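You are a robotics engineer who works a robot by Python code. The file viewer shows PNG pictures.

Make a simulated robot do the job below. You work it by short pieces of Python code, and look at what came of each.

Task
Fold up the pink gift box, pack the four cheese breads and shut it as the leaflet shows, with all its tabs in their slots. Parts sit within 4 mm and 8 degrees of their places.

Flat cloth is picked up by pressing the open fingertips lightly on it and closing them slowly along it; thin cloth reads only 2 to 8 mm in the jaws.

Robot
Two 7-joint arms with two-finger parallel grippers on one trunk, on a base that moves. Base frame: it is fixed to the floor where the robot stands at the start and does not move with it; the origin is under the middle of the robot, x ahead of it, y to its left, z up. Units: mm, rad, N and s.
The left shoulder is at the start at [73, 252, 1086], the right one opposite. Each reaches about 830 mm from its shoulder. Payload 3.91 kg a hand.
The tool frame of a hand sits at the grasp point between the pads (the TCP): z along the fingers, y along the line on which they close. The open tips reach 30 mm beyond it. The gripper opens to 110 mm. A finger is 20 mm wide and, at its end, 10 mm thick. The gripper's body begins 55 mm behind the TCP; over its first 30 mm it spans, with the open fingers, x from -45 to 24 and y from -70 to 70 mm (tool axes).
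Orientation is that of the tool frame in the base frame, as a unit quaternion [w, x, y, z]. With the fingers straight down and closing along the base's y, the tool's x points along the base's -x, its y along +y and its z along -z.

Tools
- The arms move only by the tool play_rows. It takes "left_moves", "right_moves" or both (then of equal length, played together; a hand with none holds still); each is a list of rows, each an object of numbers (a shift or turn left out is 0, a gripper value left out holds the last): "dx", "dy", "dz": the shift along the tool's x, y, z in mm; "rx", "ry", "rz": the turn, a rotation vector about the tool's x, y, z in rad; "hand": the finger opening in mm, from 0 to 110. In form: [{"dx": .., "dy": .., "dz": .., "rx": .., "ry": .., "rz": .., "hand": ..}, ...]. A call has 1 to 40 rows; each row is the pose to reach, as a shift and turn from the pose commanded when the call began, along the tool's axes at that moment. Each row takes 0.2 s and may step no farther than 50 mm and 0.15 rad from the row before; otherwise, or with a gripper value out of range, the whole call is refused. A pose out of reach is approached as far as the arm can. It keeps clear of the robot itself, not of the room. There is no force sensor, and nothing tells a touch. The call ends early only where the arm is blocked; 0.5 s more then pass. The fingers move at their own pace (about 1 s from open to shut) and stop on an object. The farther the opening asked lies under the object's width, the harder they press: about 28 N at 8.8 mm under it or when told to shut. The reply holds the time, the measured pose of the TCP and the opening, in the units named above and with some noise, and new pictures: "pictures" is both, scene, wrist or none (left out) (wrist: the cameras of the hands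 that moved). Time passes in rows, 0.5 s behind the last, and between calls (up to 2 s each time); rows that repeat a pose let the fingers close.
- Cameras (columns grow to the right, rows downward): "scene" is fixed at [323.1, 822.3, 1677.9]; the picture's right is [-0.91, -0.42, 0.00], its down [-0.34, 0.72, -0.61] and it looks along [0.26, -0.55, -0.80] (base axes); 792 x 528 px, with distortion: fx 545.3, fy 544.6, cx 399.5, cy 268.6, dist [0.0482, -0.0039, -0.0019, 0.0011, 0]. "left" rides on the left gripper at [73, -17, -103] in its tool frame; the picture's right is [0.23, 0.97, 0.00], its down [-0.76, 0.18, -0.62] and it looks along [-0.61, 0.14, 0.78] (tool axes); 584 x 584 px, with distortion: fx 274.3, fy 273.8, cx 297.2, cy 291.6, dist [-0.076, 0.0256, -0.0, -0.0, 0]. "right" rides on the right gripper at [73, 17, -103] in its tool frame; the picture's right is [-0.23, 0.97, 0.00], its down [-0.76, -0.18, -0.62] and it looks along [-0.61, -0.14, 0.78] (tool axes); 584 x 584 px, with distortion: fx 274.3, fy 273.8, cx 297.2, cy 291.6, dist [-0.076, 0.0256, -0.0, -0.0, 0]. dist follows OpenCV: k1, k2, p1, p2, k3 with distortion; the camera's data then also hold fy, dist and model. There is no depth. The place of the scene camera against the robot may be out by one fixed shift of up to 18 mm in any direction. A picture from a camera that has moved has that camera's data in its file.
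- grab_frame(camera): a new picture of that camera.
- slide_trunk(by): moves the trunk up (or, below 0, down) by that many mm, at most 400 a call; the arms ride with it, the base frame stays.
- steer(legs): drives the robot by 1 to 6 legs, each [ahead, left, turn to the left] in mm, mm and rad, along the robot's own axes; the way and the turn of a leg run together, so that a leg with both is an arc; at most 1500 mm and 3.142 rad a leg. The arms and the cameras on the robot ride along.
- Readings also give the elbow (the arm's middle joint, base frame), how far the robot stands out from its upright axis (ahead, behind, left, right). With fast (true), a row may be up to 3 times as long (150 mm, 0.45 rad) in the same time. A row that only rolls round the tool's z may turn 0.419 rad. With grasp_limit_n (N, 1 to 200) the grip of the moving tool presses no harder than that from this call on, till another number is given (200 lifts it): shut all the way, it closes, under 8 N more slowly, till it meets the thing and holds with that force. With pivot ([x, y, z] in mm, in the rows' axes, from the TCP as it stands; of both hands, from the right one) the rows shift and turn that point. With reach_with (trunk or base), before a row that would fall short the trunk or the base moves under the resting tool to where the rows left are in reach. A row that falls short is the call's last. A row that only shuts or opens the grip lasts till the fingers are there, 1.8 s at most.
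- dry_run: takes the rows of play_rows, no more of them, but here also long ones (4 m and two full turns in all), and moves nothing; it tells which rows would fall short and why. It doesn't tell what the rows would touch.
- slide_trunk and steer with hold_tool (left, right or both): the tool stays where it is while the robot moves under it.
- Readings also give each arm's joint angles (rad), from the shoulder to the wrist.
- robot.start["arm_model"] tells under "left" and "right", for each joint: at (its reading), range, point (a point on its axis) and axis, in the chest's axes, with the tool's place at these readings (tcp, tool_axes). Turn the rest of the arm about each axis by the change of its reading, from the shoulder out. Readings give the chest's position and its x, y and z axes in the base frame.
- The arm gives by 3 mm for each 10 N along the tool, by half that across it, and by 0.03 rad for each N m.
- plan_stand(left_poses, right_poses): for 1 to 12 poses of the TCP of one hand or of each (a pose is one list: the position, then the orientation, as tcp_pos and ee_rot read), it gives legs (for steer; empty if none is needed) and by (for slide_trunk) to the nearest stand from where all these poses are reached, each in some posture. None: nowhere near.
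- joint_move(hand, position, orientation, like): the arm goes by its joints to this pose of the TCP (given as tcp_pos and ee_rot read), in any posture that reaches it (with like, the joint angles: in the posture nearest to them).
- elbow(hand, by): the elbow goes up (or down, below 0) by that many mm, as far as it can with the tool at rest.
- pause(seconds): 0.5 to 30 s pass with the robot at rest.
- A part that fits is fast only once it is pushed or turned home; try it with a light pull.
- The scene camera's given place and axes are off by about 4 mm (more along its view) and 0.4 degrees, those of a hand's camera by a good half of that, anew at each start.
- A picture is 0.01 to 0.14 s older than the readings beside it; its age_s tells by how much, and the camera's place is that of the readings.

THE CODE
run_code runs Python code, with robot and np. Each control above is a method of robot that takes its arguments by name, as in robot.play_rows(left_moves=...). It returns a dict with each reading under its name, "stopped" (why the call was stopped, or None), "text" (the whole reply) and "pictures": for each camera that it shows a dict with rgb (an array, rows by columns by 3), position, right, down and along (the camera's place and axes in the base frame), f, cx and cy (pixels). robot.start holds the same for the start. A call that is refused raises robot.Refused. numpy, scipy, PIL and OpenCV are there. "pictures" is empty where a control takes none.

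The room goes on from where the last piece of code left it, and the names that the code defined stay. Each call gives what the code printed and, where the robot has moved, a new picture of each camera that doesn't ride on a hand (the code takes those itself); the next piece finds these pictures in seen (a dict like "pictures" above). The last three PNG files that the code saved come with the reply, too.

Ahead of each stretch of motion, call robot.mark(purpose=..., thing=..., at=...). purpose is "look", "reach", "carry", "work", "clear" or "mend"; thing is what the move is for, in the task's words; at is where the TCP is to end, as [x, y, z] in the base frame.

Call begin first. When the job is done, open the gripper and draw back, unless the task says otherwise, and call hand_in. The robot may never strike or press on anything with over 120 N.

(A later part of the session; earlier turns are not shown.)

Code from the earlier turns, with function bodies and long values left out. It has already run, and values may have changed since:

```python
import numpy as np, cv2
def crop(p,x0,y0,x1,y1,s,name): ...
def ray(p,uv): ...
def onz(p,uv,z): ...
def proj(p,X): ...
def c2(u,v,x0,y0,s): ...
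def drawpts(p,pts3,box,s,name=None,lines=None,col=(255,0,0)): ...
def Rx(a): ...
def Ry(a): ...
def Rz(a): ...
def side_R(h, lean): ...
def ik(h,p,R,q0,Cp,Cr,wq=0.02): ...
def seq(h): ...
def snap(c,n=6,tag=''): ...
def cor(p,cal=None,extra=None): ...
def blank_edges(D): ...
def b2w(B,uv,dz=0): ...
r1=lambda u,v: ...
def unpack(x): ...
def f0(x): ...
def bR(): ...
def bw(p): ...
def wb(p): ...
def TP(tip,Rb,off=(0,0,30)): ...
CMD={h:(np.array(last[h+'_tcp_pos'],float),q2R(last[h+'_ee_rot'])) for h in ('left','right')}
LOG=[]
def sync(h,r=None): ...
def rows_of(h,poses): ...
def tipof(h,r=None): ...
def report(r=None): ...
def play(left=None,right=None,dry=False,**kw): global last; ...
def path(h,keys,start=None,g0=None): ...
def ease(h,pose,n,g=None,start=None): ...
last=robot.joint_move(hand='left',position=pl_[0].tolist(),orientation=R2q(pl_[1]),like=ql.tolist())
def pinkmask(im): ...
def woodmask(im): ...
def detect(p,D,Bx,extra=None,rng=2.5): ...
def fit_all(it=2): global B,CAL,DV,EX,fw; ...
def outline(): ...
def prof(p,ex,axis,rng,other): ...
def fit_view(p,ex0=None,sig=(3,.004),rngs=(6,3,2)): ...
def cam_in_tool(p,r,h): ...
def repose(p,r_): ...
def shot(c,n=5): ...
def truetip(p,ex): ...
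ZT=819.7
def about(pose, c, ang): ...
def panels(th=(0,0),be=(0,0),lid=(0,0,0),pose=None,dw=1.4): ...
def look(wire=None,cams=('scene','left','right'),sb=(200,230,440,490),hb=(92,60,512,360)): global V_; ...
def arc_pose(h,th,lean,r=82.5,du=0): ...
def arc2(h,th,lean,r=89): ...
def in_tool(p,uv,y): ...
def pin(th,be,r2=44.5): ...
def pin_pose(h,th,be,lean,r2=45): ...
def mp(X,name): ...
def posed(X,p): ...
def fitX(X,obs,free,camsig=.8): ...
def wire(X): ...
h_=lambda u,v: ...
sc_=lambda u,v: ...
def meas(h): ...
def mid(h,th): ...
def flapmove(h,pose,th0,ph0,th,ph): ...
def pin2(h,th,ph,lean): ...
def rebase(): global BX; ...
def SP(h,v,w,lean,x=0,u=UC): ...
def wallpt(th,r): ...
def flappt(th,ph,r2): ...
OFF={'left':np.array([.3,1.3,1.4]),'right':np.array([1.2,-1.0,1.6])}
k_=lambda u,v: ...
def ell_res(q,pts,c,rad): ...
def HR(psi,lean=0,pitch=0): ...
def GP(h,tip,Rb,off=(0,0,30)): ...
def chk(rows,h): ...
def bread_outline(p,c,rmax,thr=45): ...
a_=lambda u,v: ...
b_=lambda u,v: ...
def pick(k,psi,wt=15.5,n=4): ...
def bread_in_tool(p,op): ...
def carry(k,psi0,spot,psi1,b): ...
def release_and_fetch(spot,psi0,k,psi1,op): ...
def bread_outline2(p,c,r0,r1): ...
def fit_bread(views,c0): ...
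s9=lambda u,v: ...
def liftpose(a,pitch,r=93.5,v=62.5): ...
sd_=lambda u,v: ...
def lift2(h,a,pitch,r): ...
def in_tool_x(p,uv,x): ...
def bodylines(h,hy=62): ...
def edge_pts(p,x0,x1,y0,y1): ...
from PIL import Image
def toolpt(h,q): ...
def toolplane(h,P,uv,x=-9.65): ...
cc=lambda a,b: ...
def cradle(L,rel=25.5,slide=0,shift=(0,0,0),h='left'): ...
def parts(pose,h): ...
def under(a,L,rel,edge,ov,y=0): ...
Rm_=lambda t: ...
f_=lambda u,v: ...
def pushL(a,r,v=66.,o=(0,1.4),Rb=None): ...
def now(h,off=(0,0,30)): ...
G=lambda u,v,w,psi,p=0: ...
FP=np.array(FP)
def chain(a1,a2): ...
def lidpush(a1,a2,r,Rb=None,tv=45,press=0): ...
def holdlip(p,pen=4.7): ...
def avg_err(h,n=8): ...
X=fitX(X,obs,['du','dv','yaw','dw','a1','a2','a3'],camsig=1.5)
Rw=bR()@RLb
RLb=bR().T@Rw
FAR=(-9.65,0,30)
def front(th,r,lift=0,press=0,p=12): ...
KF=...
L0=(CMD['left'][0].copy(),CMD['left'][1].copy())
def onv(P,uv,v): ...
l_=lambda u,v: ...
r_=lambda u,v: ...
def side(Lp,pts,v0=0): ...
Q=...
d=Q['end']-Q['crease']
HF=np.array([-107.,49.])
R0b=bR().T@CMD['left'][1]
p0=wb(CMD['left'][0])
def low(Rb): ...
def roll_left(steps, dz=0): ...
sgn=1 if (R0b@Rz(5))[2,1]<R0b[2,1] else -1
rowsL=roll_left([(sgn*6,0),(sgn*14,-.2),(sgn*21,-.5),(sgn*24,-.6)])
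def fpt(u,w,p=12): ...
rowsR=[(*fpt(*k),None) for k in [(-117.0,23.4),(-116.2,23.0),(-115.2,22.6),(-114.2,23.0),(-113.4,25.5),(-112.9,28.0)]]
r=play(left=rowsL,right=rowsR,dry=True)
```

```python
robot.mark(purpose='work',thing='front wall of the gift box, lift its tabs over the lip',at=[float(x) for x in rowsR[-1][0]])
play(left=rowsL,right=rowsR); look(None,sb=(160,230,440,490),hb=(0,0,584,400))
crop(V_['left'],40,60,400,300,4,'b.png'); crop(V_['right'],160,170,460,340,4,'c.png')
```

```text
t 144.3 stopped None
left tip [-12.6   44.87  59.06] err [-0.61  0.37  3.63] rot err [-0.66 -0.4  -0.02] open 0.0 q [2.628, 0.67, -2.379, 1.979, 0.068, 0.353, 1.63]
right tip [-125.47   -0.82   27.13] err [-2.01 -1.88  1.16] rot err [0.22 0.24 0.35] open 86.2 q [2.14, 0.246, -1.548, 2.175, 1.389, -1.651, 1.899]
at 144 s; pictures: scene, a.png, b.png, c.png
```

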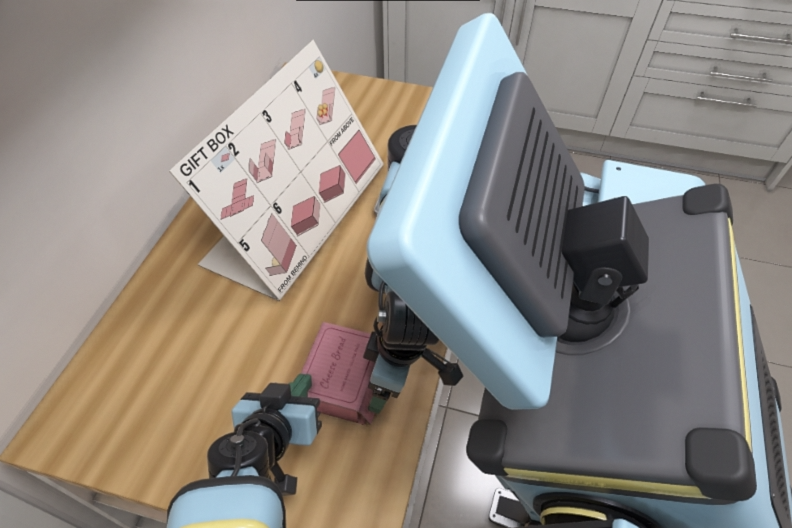

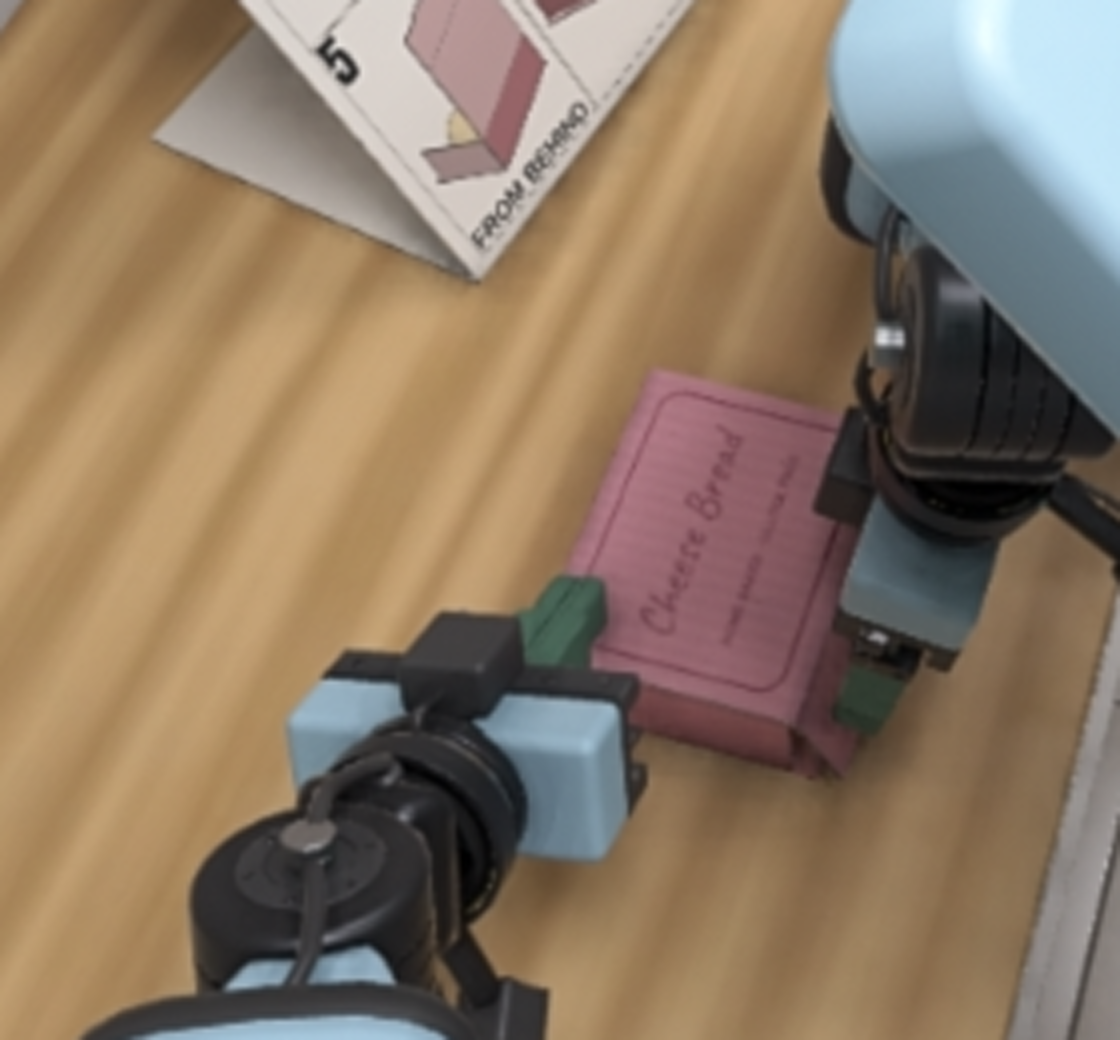

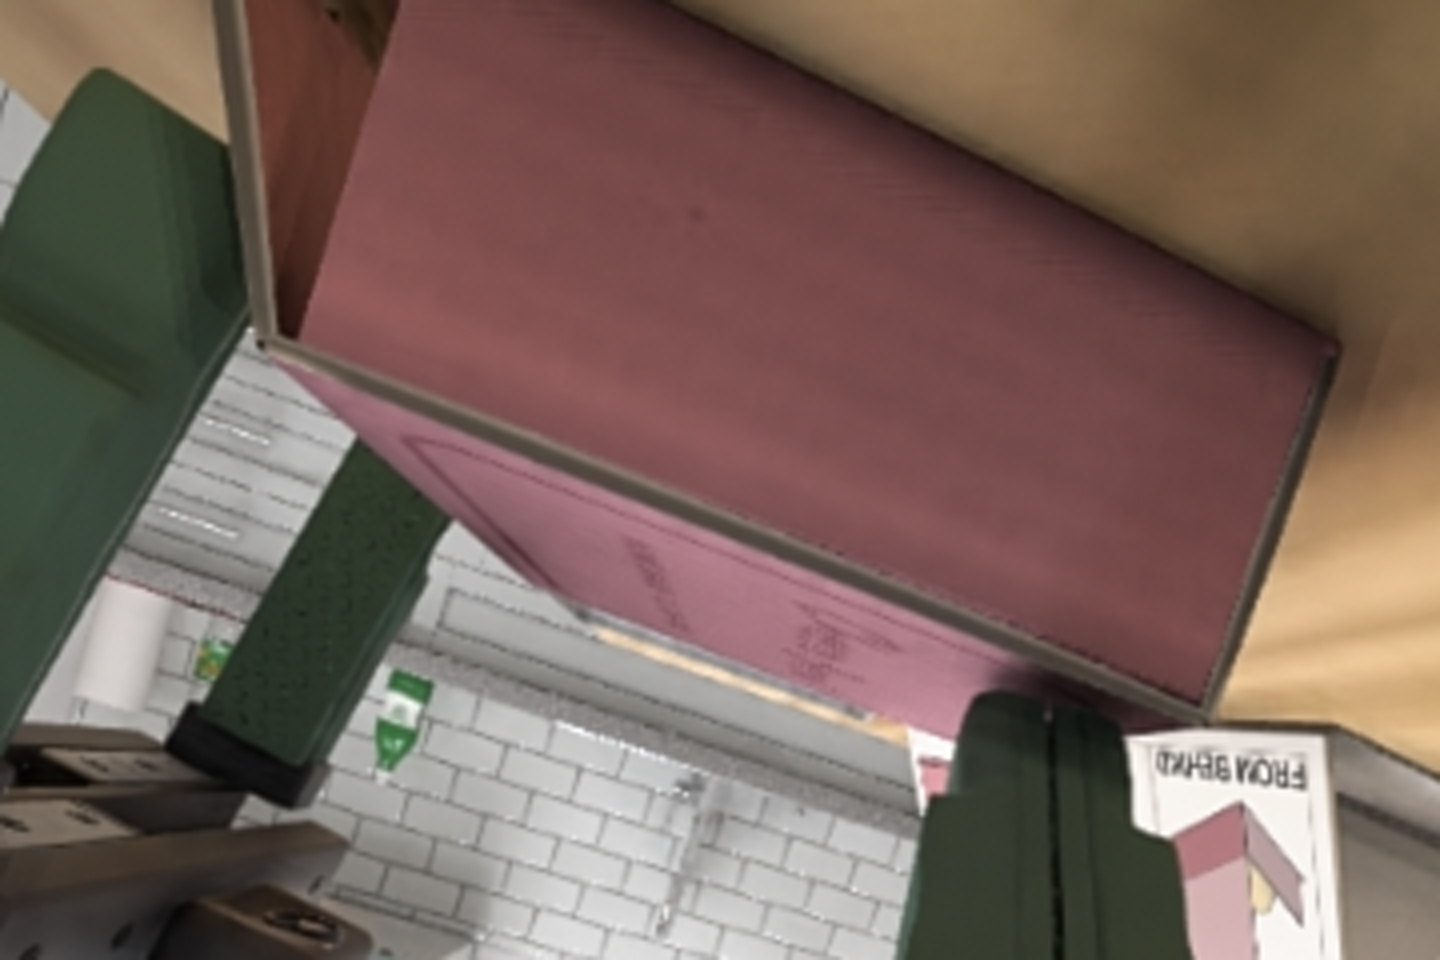

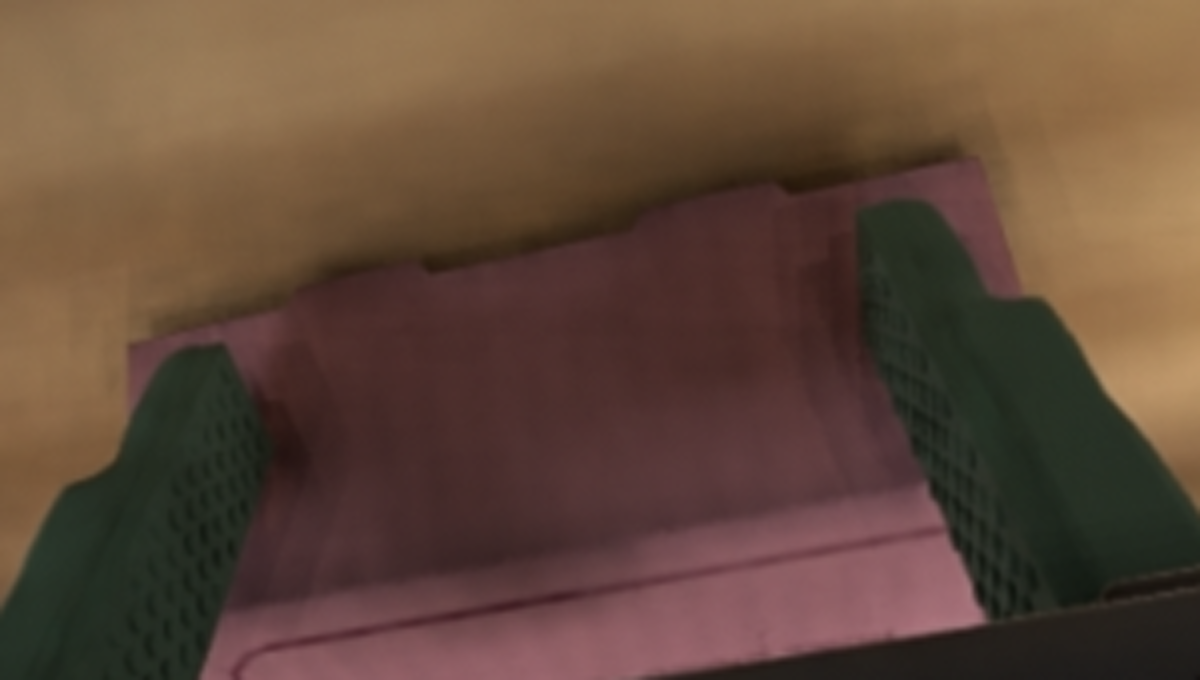

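```python
crop(V_['left'],60,0,400,260,4,'a.png')
l_=lambda u,v:c2(u,v,40,60,4)
Q=side(V_['left'],dict(walltop=((299,338),69),wallmid=((400,0),69),root=((1334,350),67.9),hinge=((1211,713),67.9),crease=((268,341),67.9),frontmid=((227,0),67.9)))
d=Q['frontmid']-Q['crease']; print('theta',np.degrees(np.arctan2(-d[2],-d[0])))
print('finger far edge',wb(meas('right')[0]+meas('right')[1]@FAR))
print([np.round(wb(onz(cor(V_['right']),r_(*uv),ZT+w)),1) for uv,w in (((977,157),6.5),((129,345),6.5),((775,182),4),((639,213),4),((422,261),4),((298,288),4))])
for r in LOG[-6:]: print(r['t'],r['left_joint angles'],r['right_joint angles'])
print(last['text'])
```

```text
walltop [-103.2   46.8] | wallmid [-103.8   12.2] | root [1.5 0.3] | hinge [ 1.5 48. ] | crease [-106.2   47.9] | frontmid [-117.8   19. ] | 
theta 68.08799431354404
finger far edge [-116.03   -0.77   29.1 ]
[array([-125.9,   64.5,    6.5]), array([-123.6,  -69.2,    6.5]), array([-126.7,   35.6,    4. ]), array([-126.1,   15.1,    4. ]), array([-125.7,  -19. ,    4. ]), array([-125.6,  -39.5,    4. ])]
132.6 [2.396, 0.534, -2.264, 1.464, -0.005, 0.639, 1.239] [2.049, 0.253, -1.52, 2.098, 1.513, -1.642, 1.827]
134.4 [2.396, 0.534, -2.264, 1.464, -0.005, 0.639, 1.239] [2.047, 0.264, -1.513, 1.983, 1.506, -1.639, 1.703]
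137.1 [2.62, 0.695, -2.32, 1.958, -0.106, 0.374, 1.401] [2.101, 0.206, -1.669, 2.241, 1.089, -1.702, 2.014]
140.4 [2.594, 0.707, -2.321, 1.995, -0.117, 0.344, 1.381] [2.206, 0.227, -1.445, 2.168, 1.573, -1.698, 1.925]
142.7 [2.592, 0.707, -2.32, 1.993, -0.117, 0.34, 1.381] [2.135, 0.241, -1.56, 2.182, 1.384, -1.651, 1.913]
144.3 [2.628, 0.67, -2.379, 1.979, 0.068, 0.353, 1.63] [2.14, 0.246, -1.548, 2.175, 1.389, -1.651, 1.899]
t: 144.3
left_tcp_pos: [624.8, 557.4, 895.3]
left_ee_rot: [0.34, 0.502, 0.724, -0.33]
left_opening: 0.0
left_joint angles: [2.628, 0.67, -2.379, 1.979, 0.068, 0.353, 1.63]
left_elbow: [419.6, 907.9, 1163.4]
right_tcp_pos: [518.9, 469.6, 876.2]
right_ee_rot: [0.102, -0.078, 0.992, 0.01]
right_opening: 86.2
right_joint angles: [2.14, 0.246, -1.548, 2.175, 1.389, -1.651, 1.899]
right_elbow: [600.3, 178.7, 1056.2]
left joints allow a turn about the tool's z of: [5.76, -1.745]
right joints allow a turn about the tool's z of: [1.222, -4.887]
trunk travel left (down, up): [-317.0, 197.0]
robot x, y, heading: [156.8, 423.0, 0.138]
stands out: [541.0, 313.0, 521.0, 367.0]
chest position: [215.6, 433.1, 1065.5]
chest axes: [[0.8342, 0.1162, -0.5391], [-0.1379, 0.9904, 0.0001], [0.534, 0.0742, 0.8422]]
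at 144 s; pictures: a.png
```

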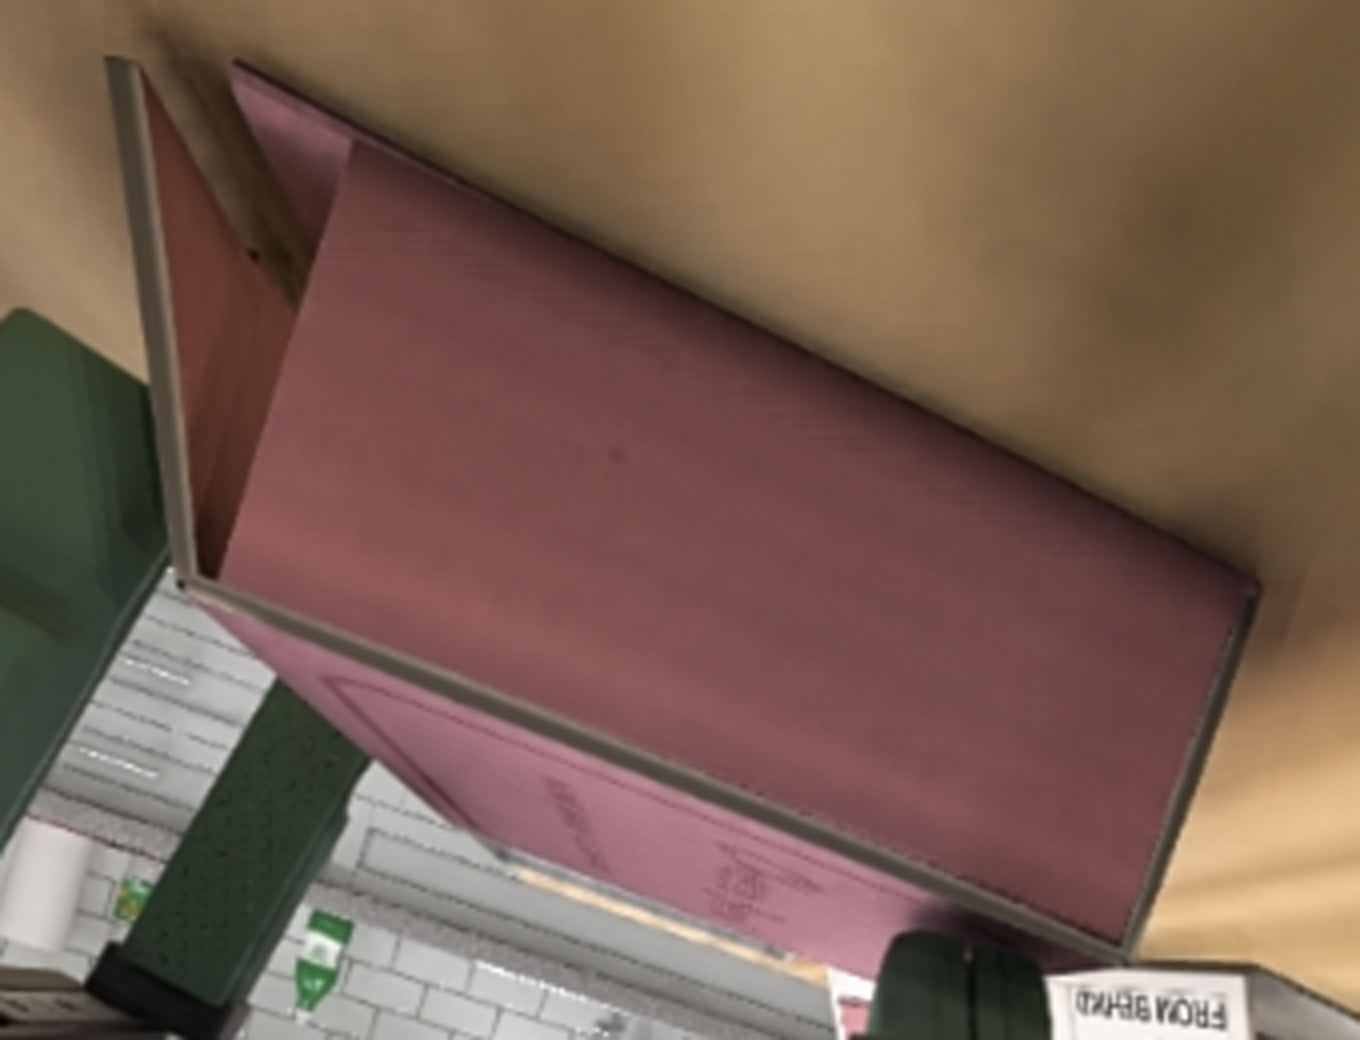

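```python
rowsR=[(*fpt(-112.9+a,28+b),None) for a,b in [(1.8,-1.0),(3.5,-1.4),(4.7,-0.2),(5.5,2.2),(6.2,4.4)]]
robot.mark(purpose='work',thing='front wall of the gift box, tabs over the lip',at=[float(x) for x in rowsR[-1][0]])
play(right=rowsR); look(None,sb=(160,230,440,490),hb=(0,0,584,400))
crop(V_['left'],60,0,400,260,4,'b.png'); crop(V_['right'],160,170,460,340,4,'c.png')
```

```text
t 145.6 stopped None
left tip [-10.8   44.71  61.38] err [1.08 0.22 5.93] rot err [-0.69 -0.5   0.14] open 0.0 q [2.628, 0.67, -2.379, 1.977, 0.068, 0.349, 1.63]
right tip [-120.94    0.86   31.09] err [-3.5  -0.17  0.76] rot err [0.1  0.59 0.69] open 86.2 q [2.145, 0.25, -1.539, 2.159, 1.4, -1.653, 1.874]
at 146 s; pictures: scene, a.png, b.png, c.png
```

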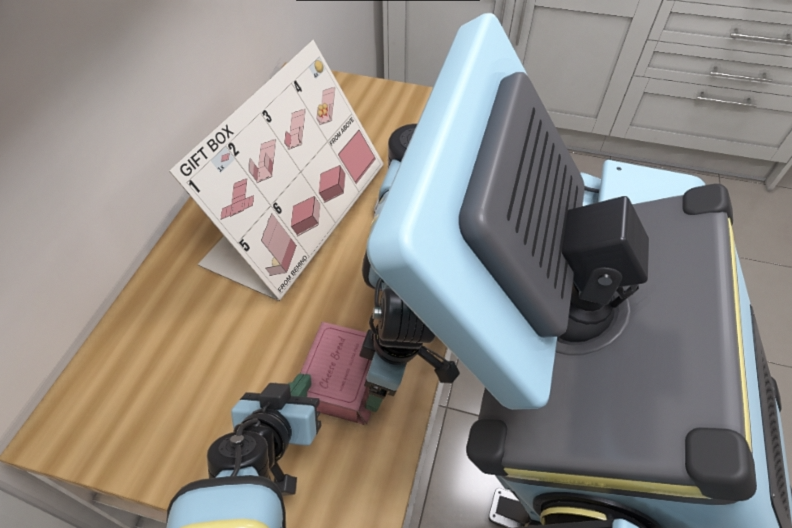

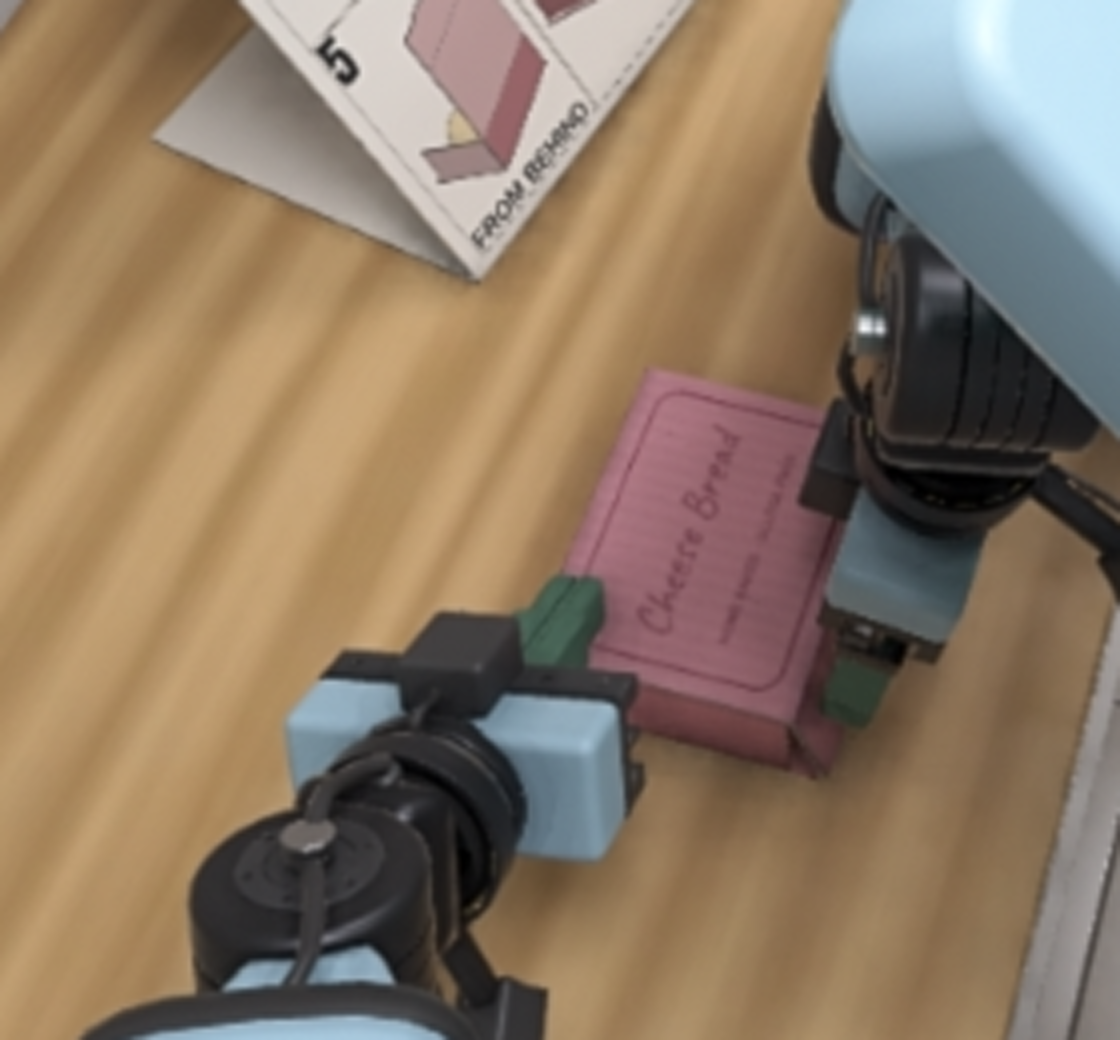

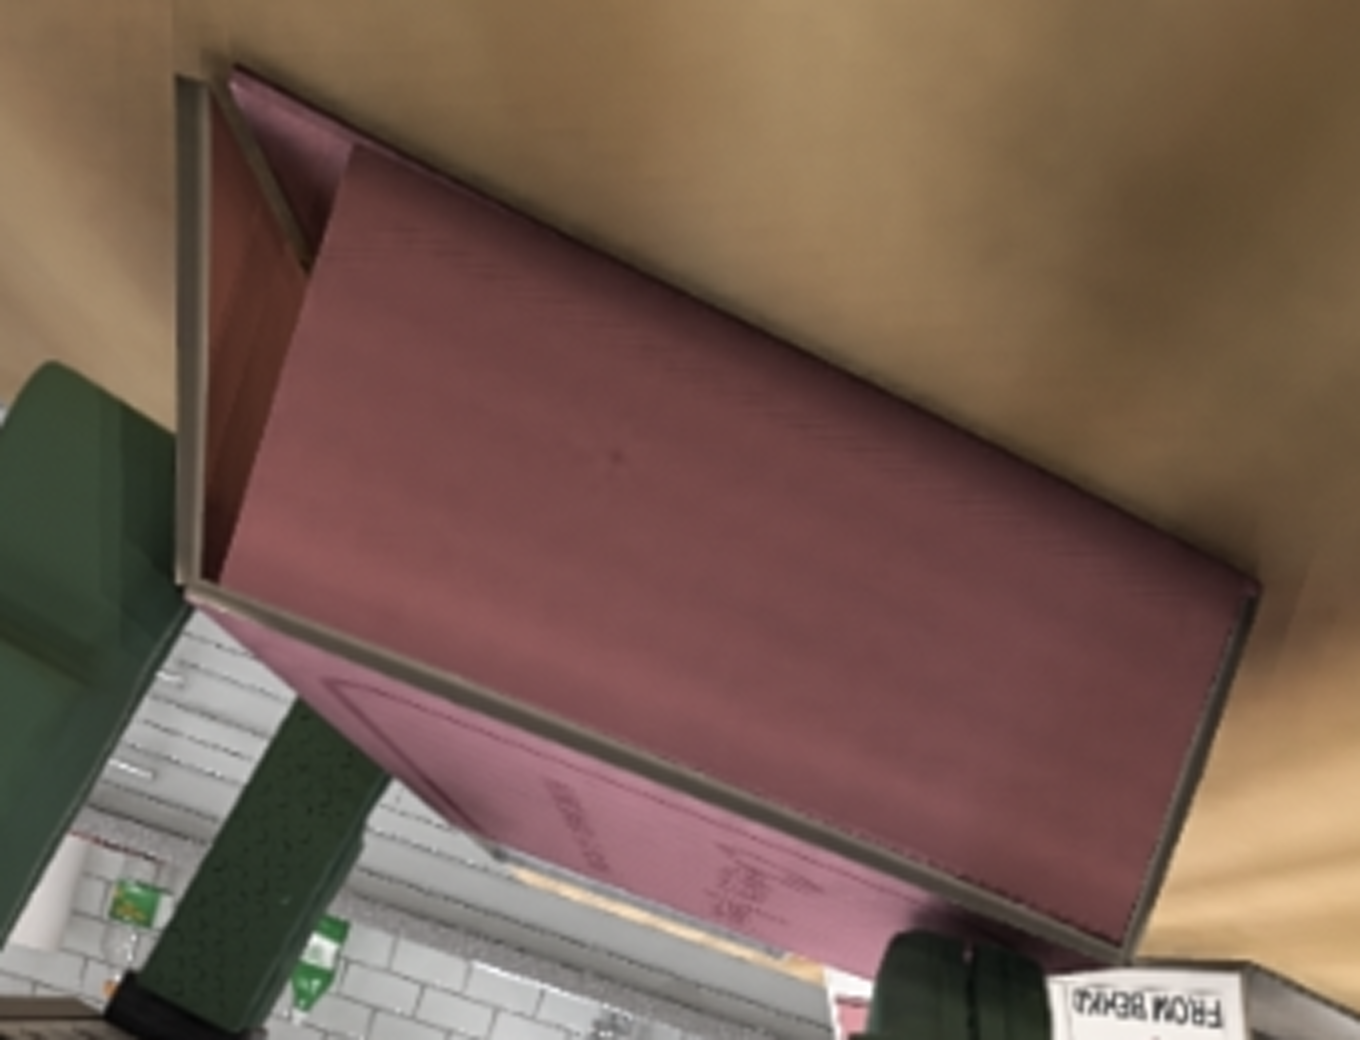

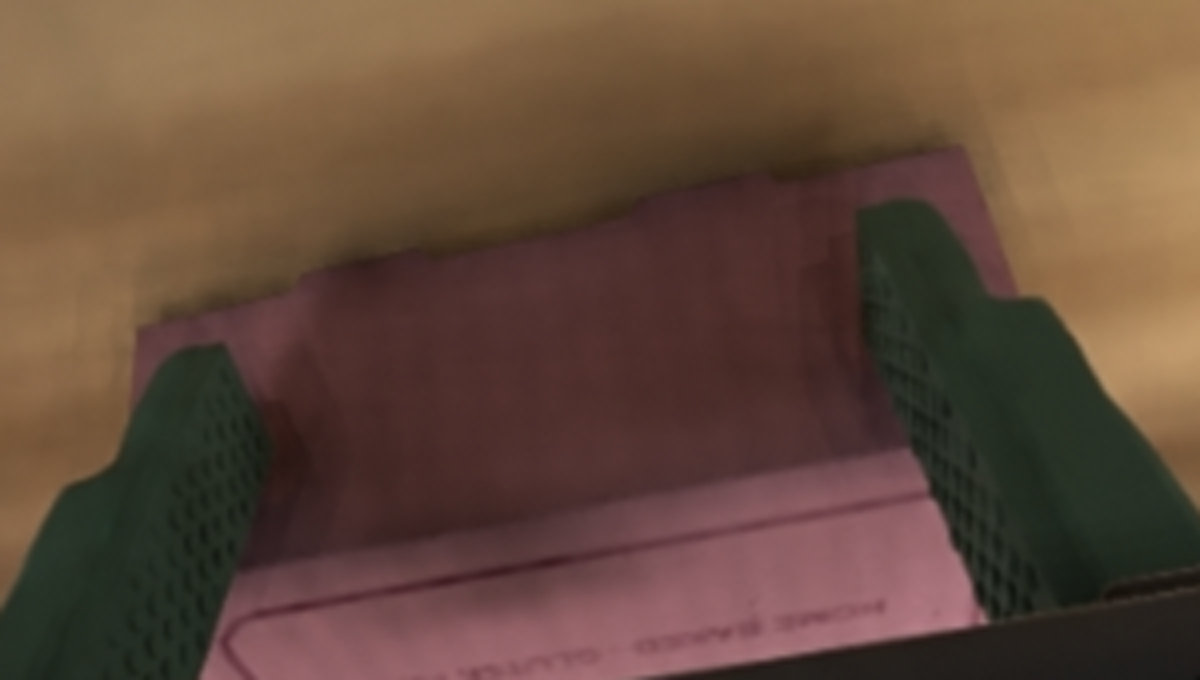

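```python
print(now('right',FAR))
HF=np.array([-103.8,49.])
def onwall(th,r,defl):
    t=np.radians(th); return HF+r*np.array([-np.cos(t),-np.sin(t)])+1.35*np.array([-np.sin(t),np.cos(t)])+[defl,0]
keys=[(*onwall(72,21,2.2),12.5),(*onwall(68,29,1.9),13),(*onwall(65,38,1.6),13.5),(*onwall(63,45,1.5),14),(-124.4,6.2,14),(-124.2,5.0,14)]
print(np.round(keys,1))
rowsR=[(*fpt(*k),94) for k in keys]
print('near edge',wb(rowsR[-1][0]+rowsR[-1][1]@[9.65,0,30]))
robot.mark(purpose='mend',thing='front wall of the gift box: take it at its lower edge',at=[float(x) for x in rowsR[-1][0]])
play(right=rowsR); look(None,sb=(160,230,440,490),hb=(0,0,584,400))
crop(V_['left'],10,0,250,200,5,'b.png'); crop(V_['right'],160,170,460,340,4,'c.png')
```

```text
[-106.7   -0.    32.4]
[[-109.4   29.4   12.5]
 [-114.    22.6   13. ]
 [-119.5   15.1   13.5]
 [-123.9    9.5   14. ]
 [-124.4    6.2   14. ]
 [-124.2    5.    14. ]]
near edge [-143.93    0.9     0.33]
t 147.0 stopped None
left tip [-10.61  44.68  61.38] err [1.28 0.19 5.93] rot err [-0.69 -0.5   0.14] open 0.0 q [2.641, 0.672, -2.381, 1.981, 0.068, 0.353, 1.635]
right tip [-133.89    0.05    3.44] err [ 0.88 -0.86  0.83] rot err [-0.01  0.41  0.12] open 94.5 q [2.128, 0.227, -1.613, 2.215, 1.312, -1.635, 1.969]
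at 147 s; pictures: scene, a.png, b.png, c.png
```

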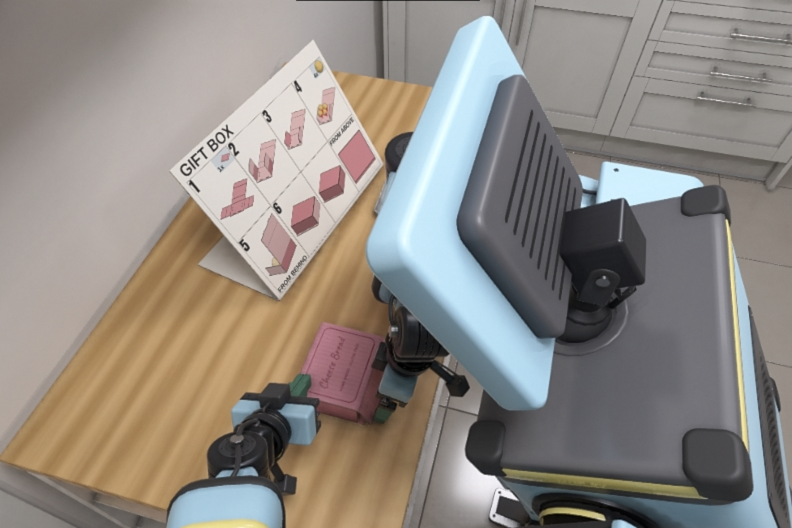

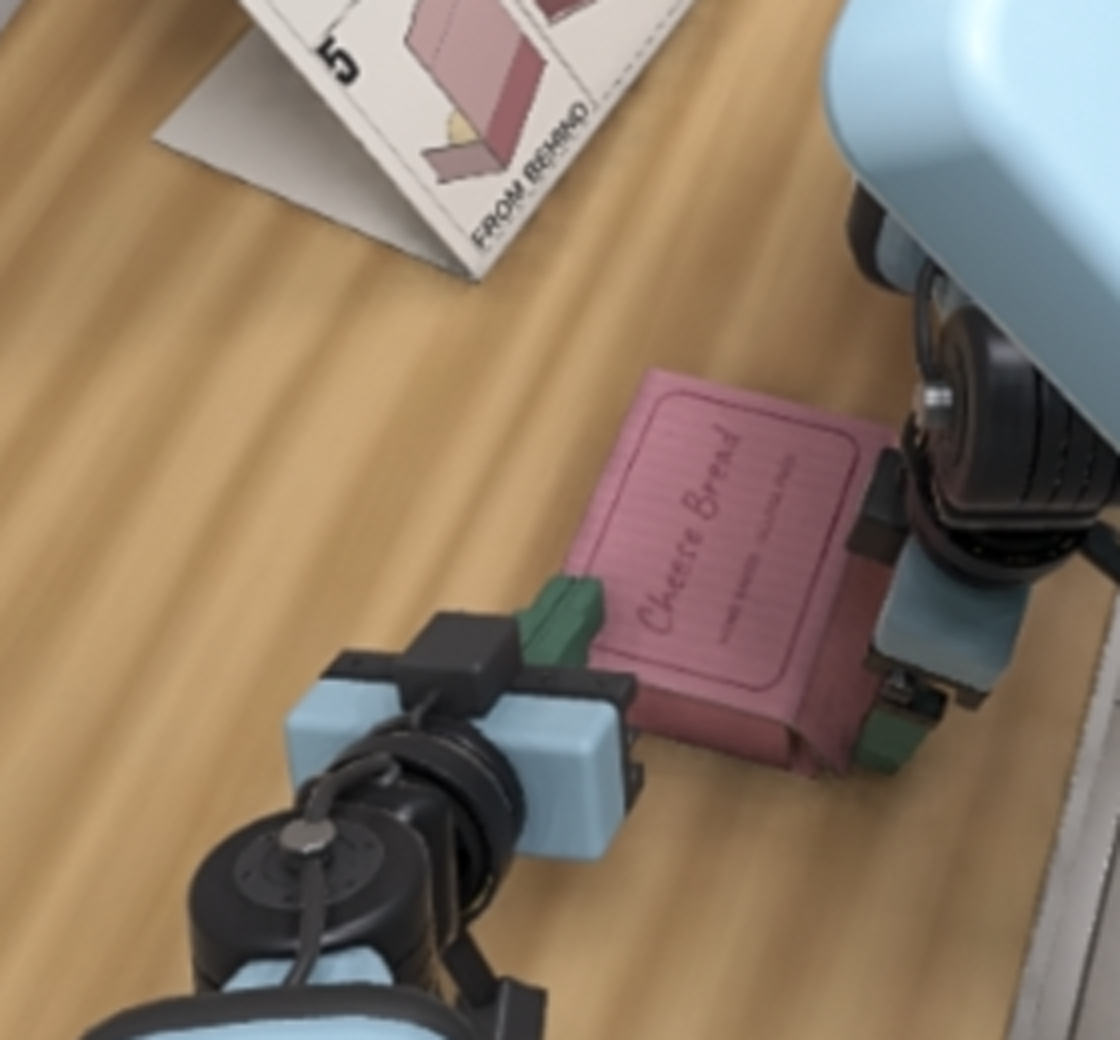

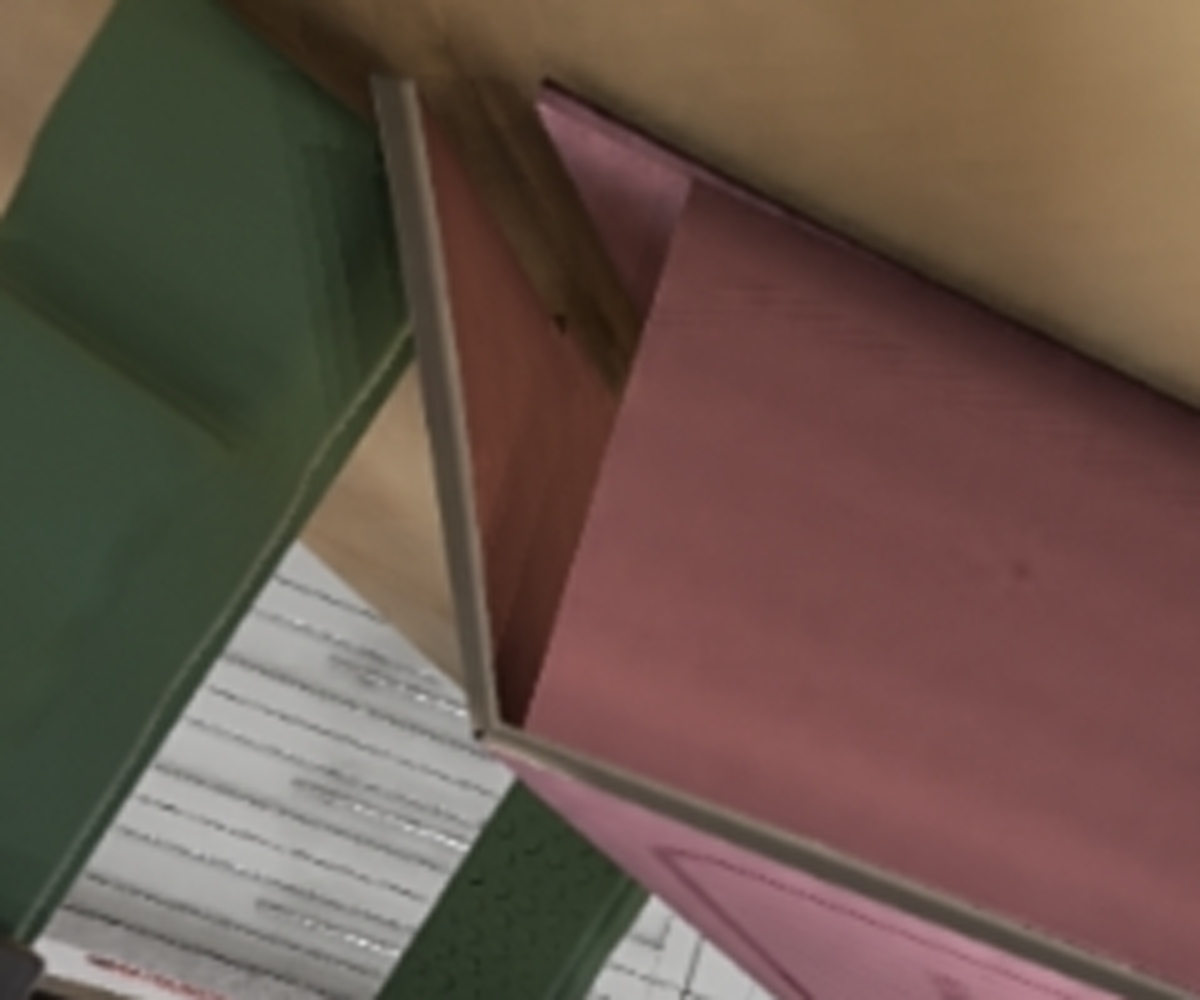

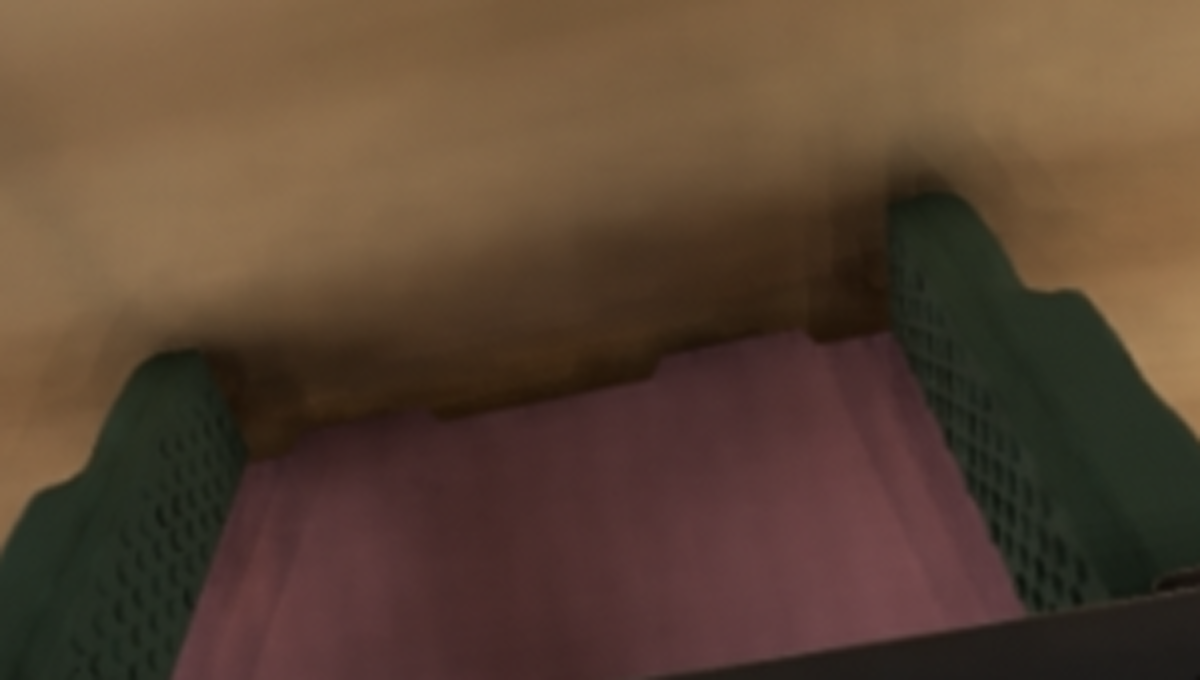

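```python
l_=lambda u,v:c2(u,v,10,0,5)
Q=side(V_['left'],dict(lip=((538,101),69),wallfoot=((692,180),69),walltop=((524,728),69),crease=((484,730),67.9),out=((372,77),67.9),inn=((413,80),67.9)))
d=(Q['out']+Q['inn'])/2-Q['crease']; print('theta',np.degrees(np.arctan2(-d[2],-d[0])),np.linalg.norm(d))
def tooly(h,P,uv,y):
    p,R=meas(h); c=cor(P); d=R.T@ray(c,uv); o=R.T@(c['position']-p); return o+(y-o[1])/d[1]*d
def toolx(h,P,uv,x):
    p,R=meas(h); c=cor(P); d=R.T@ray(c,uv); o=R.T@(c['position']-p); return o+(x-o[0])/d[0]*d
for uv in [(890,332),(815,343),(650,378),(440,421),(247,462)]: print(np.round(toolx('right',V_['right'],r_(*uv),-9.65),1))
for q in [(-9.65,47.2,30),(9.65,47.2,30),(-9.65,-47.2,30),(9.65,-47.2,30),(-9.65,47.2,10),(-9.65,-47.2,10)]:
    print(q,np.round((proj(cor(V_['right']),toolpt('right',q))-[160,170]+.5)*4-.5))
im=drawpts(cor(V_['right']),[toolpt('right',(x,y,z)) for x in(-9.65,9.65) for y in(-47.2,47.2) for z in(30,25,20)],(190,205,410,310),6,None)
Image.fromarray(np.clip(255*(im/255.)**.6*1.15,0,255).astype(np.uint8)).save('a.png')
```

```text
lip [-112.2    5. ] | wallfoot [-101.3    4.8] | walltop [-100.9   49.4] | crease [-104.    50.5] | out [-122.6    8.7] | inn [-120.2    7.4] | 
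theta 67.70510566529259 45.83182422506954
[-9.7 47.2 30.4]
[-9.7 36.9 31.2]
[-9.7 13.2 30.3]
[ -9.7 -17.9  29.6]
[ -9.7 -47.9  28.6]
(-9.65, 47.2, 30) [891. 334.]
(9.65, 47.2, 30) [885. 207.]
(-9.65, -47.2, 30) [254. 456.]
(9.65, -47.2, 30) [201. 349.]
(-9.65, 47.2, 10) [930. 416.]
(-9.65, -47.2, 10) [223. 543.]
at 147 s; pictures: a.png
```

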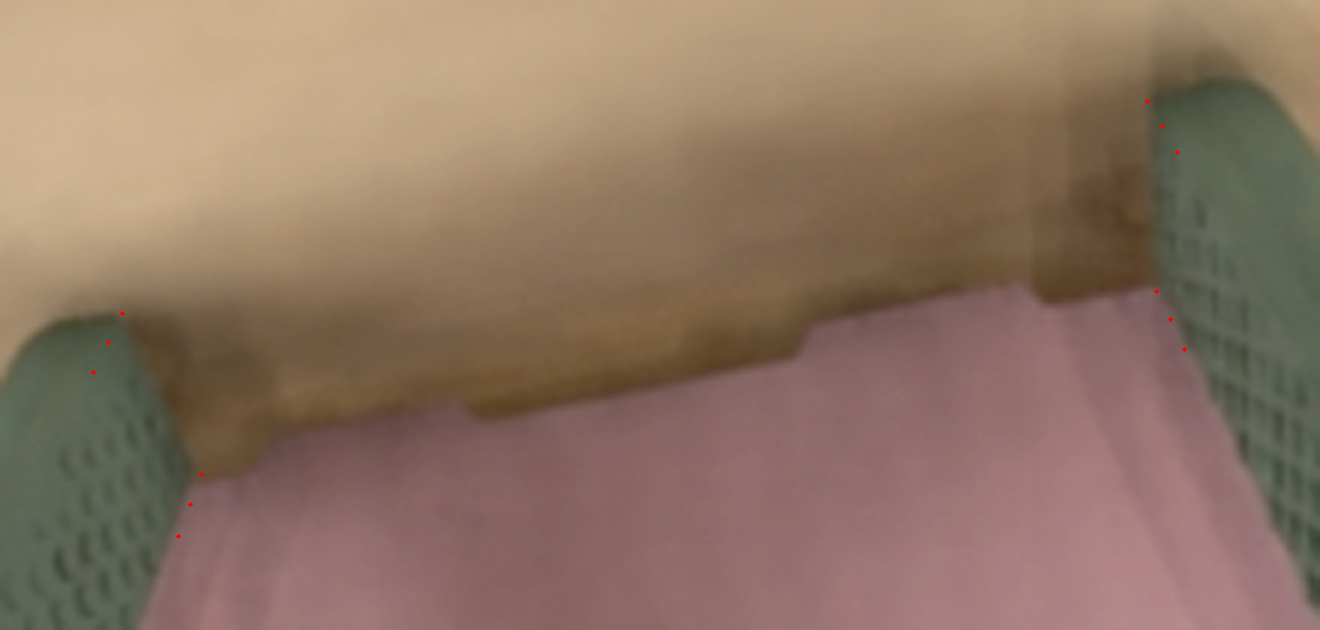

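```python
keys=[(-127.0,4.6,14),(-129.3,4.4,14),(-129.3,4.4,14),(-126.5,5.2,14),(-122,6.0,14),(-117,6.5,13.5),(-112.5,6.6,12.5),(-109.6,6.3,11)]
rowsR=[(*fpt(*k),None) for k in keys]
robot.mark(purpose='work',thing='front wall of the gift box, tabs over the lip',at=[float(x) for x in rowsR[-1][0]])
play(right=rowsR); look(None,sb=(160,230,440,490),hb=(0,0,584,400))
crop(V_['left'],10,0,250,200,5,'b.png'); crop(V_['right'],160,170,460,340,4,'c.png')
```

```text
t 149.1 stopped None
left tip [-9.98 45.   60.08] err [1.83 0.51 4.63] rot err [-0.69 -0.64  0.22] open 0.0 q [2.641, 0.672, -2.381, 1.983, 0.068, 0.349, 1.635]
right tip [-120.69    1.07    4.23] err [-0.52  0.15 -0.21] rot err [-0.07  0.18  0.55] open 94.6 q [2.119, 0.25, -1.593, 2.152, 1.354, -1.618, 1.876]
at 149 s; pictures: scene, a.png, b.png, c.png
```

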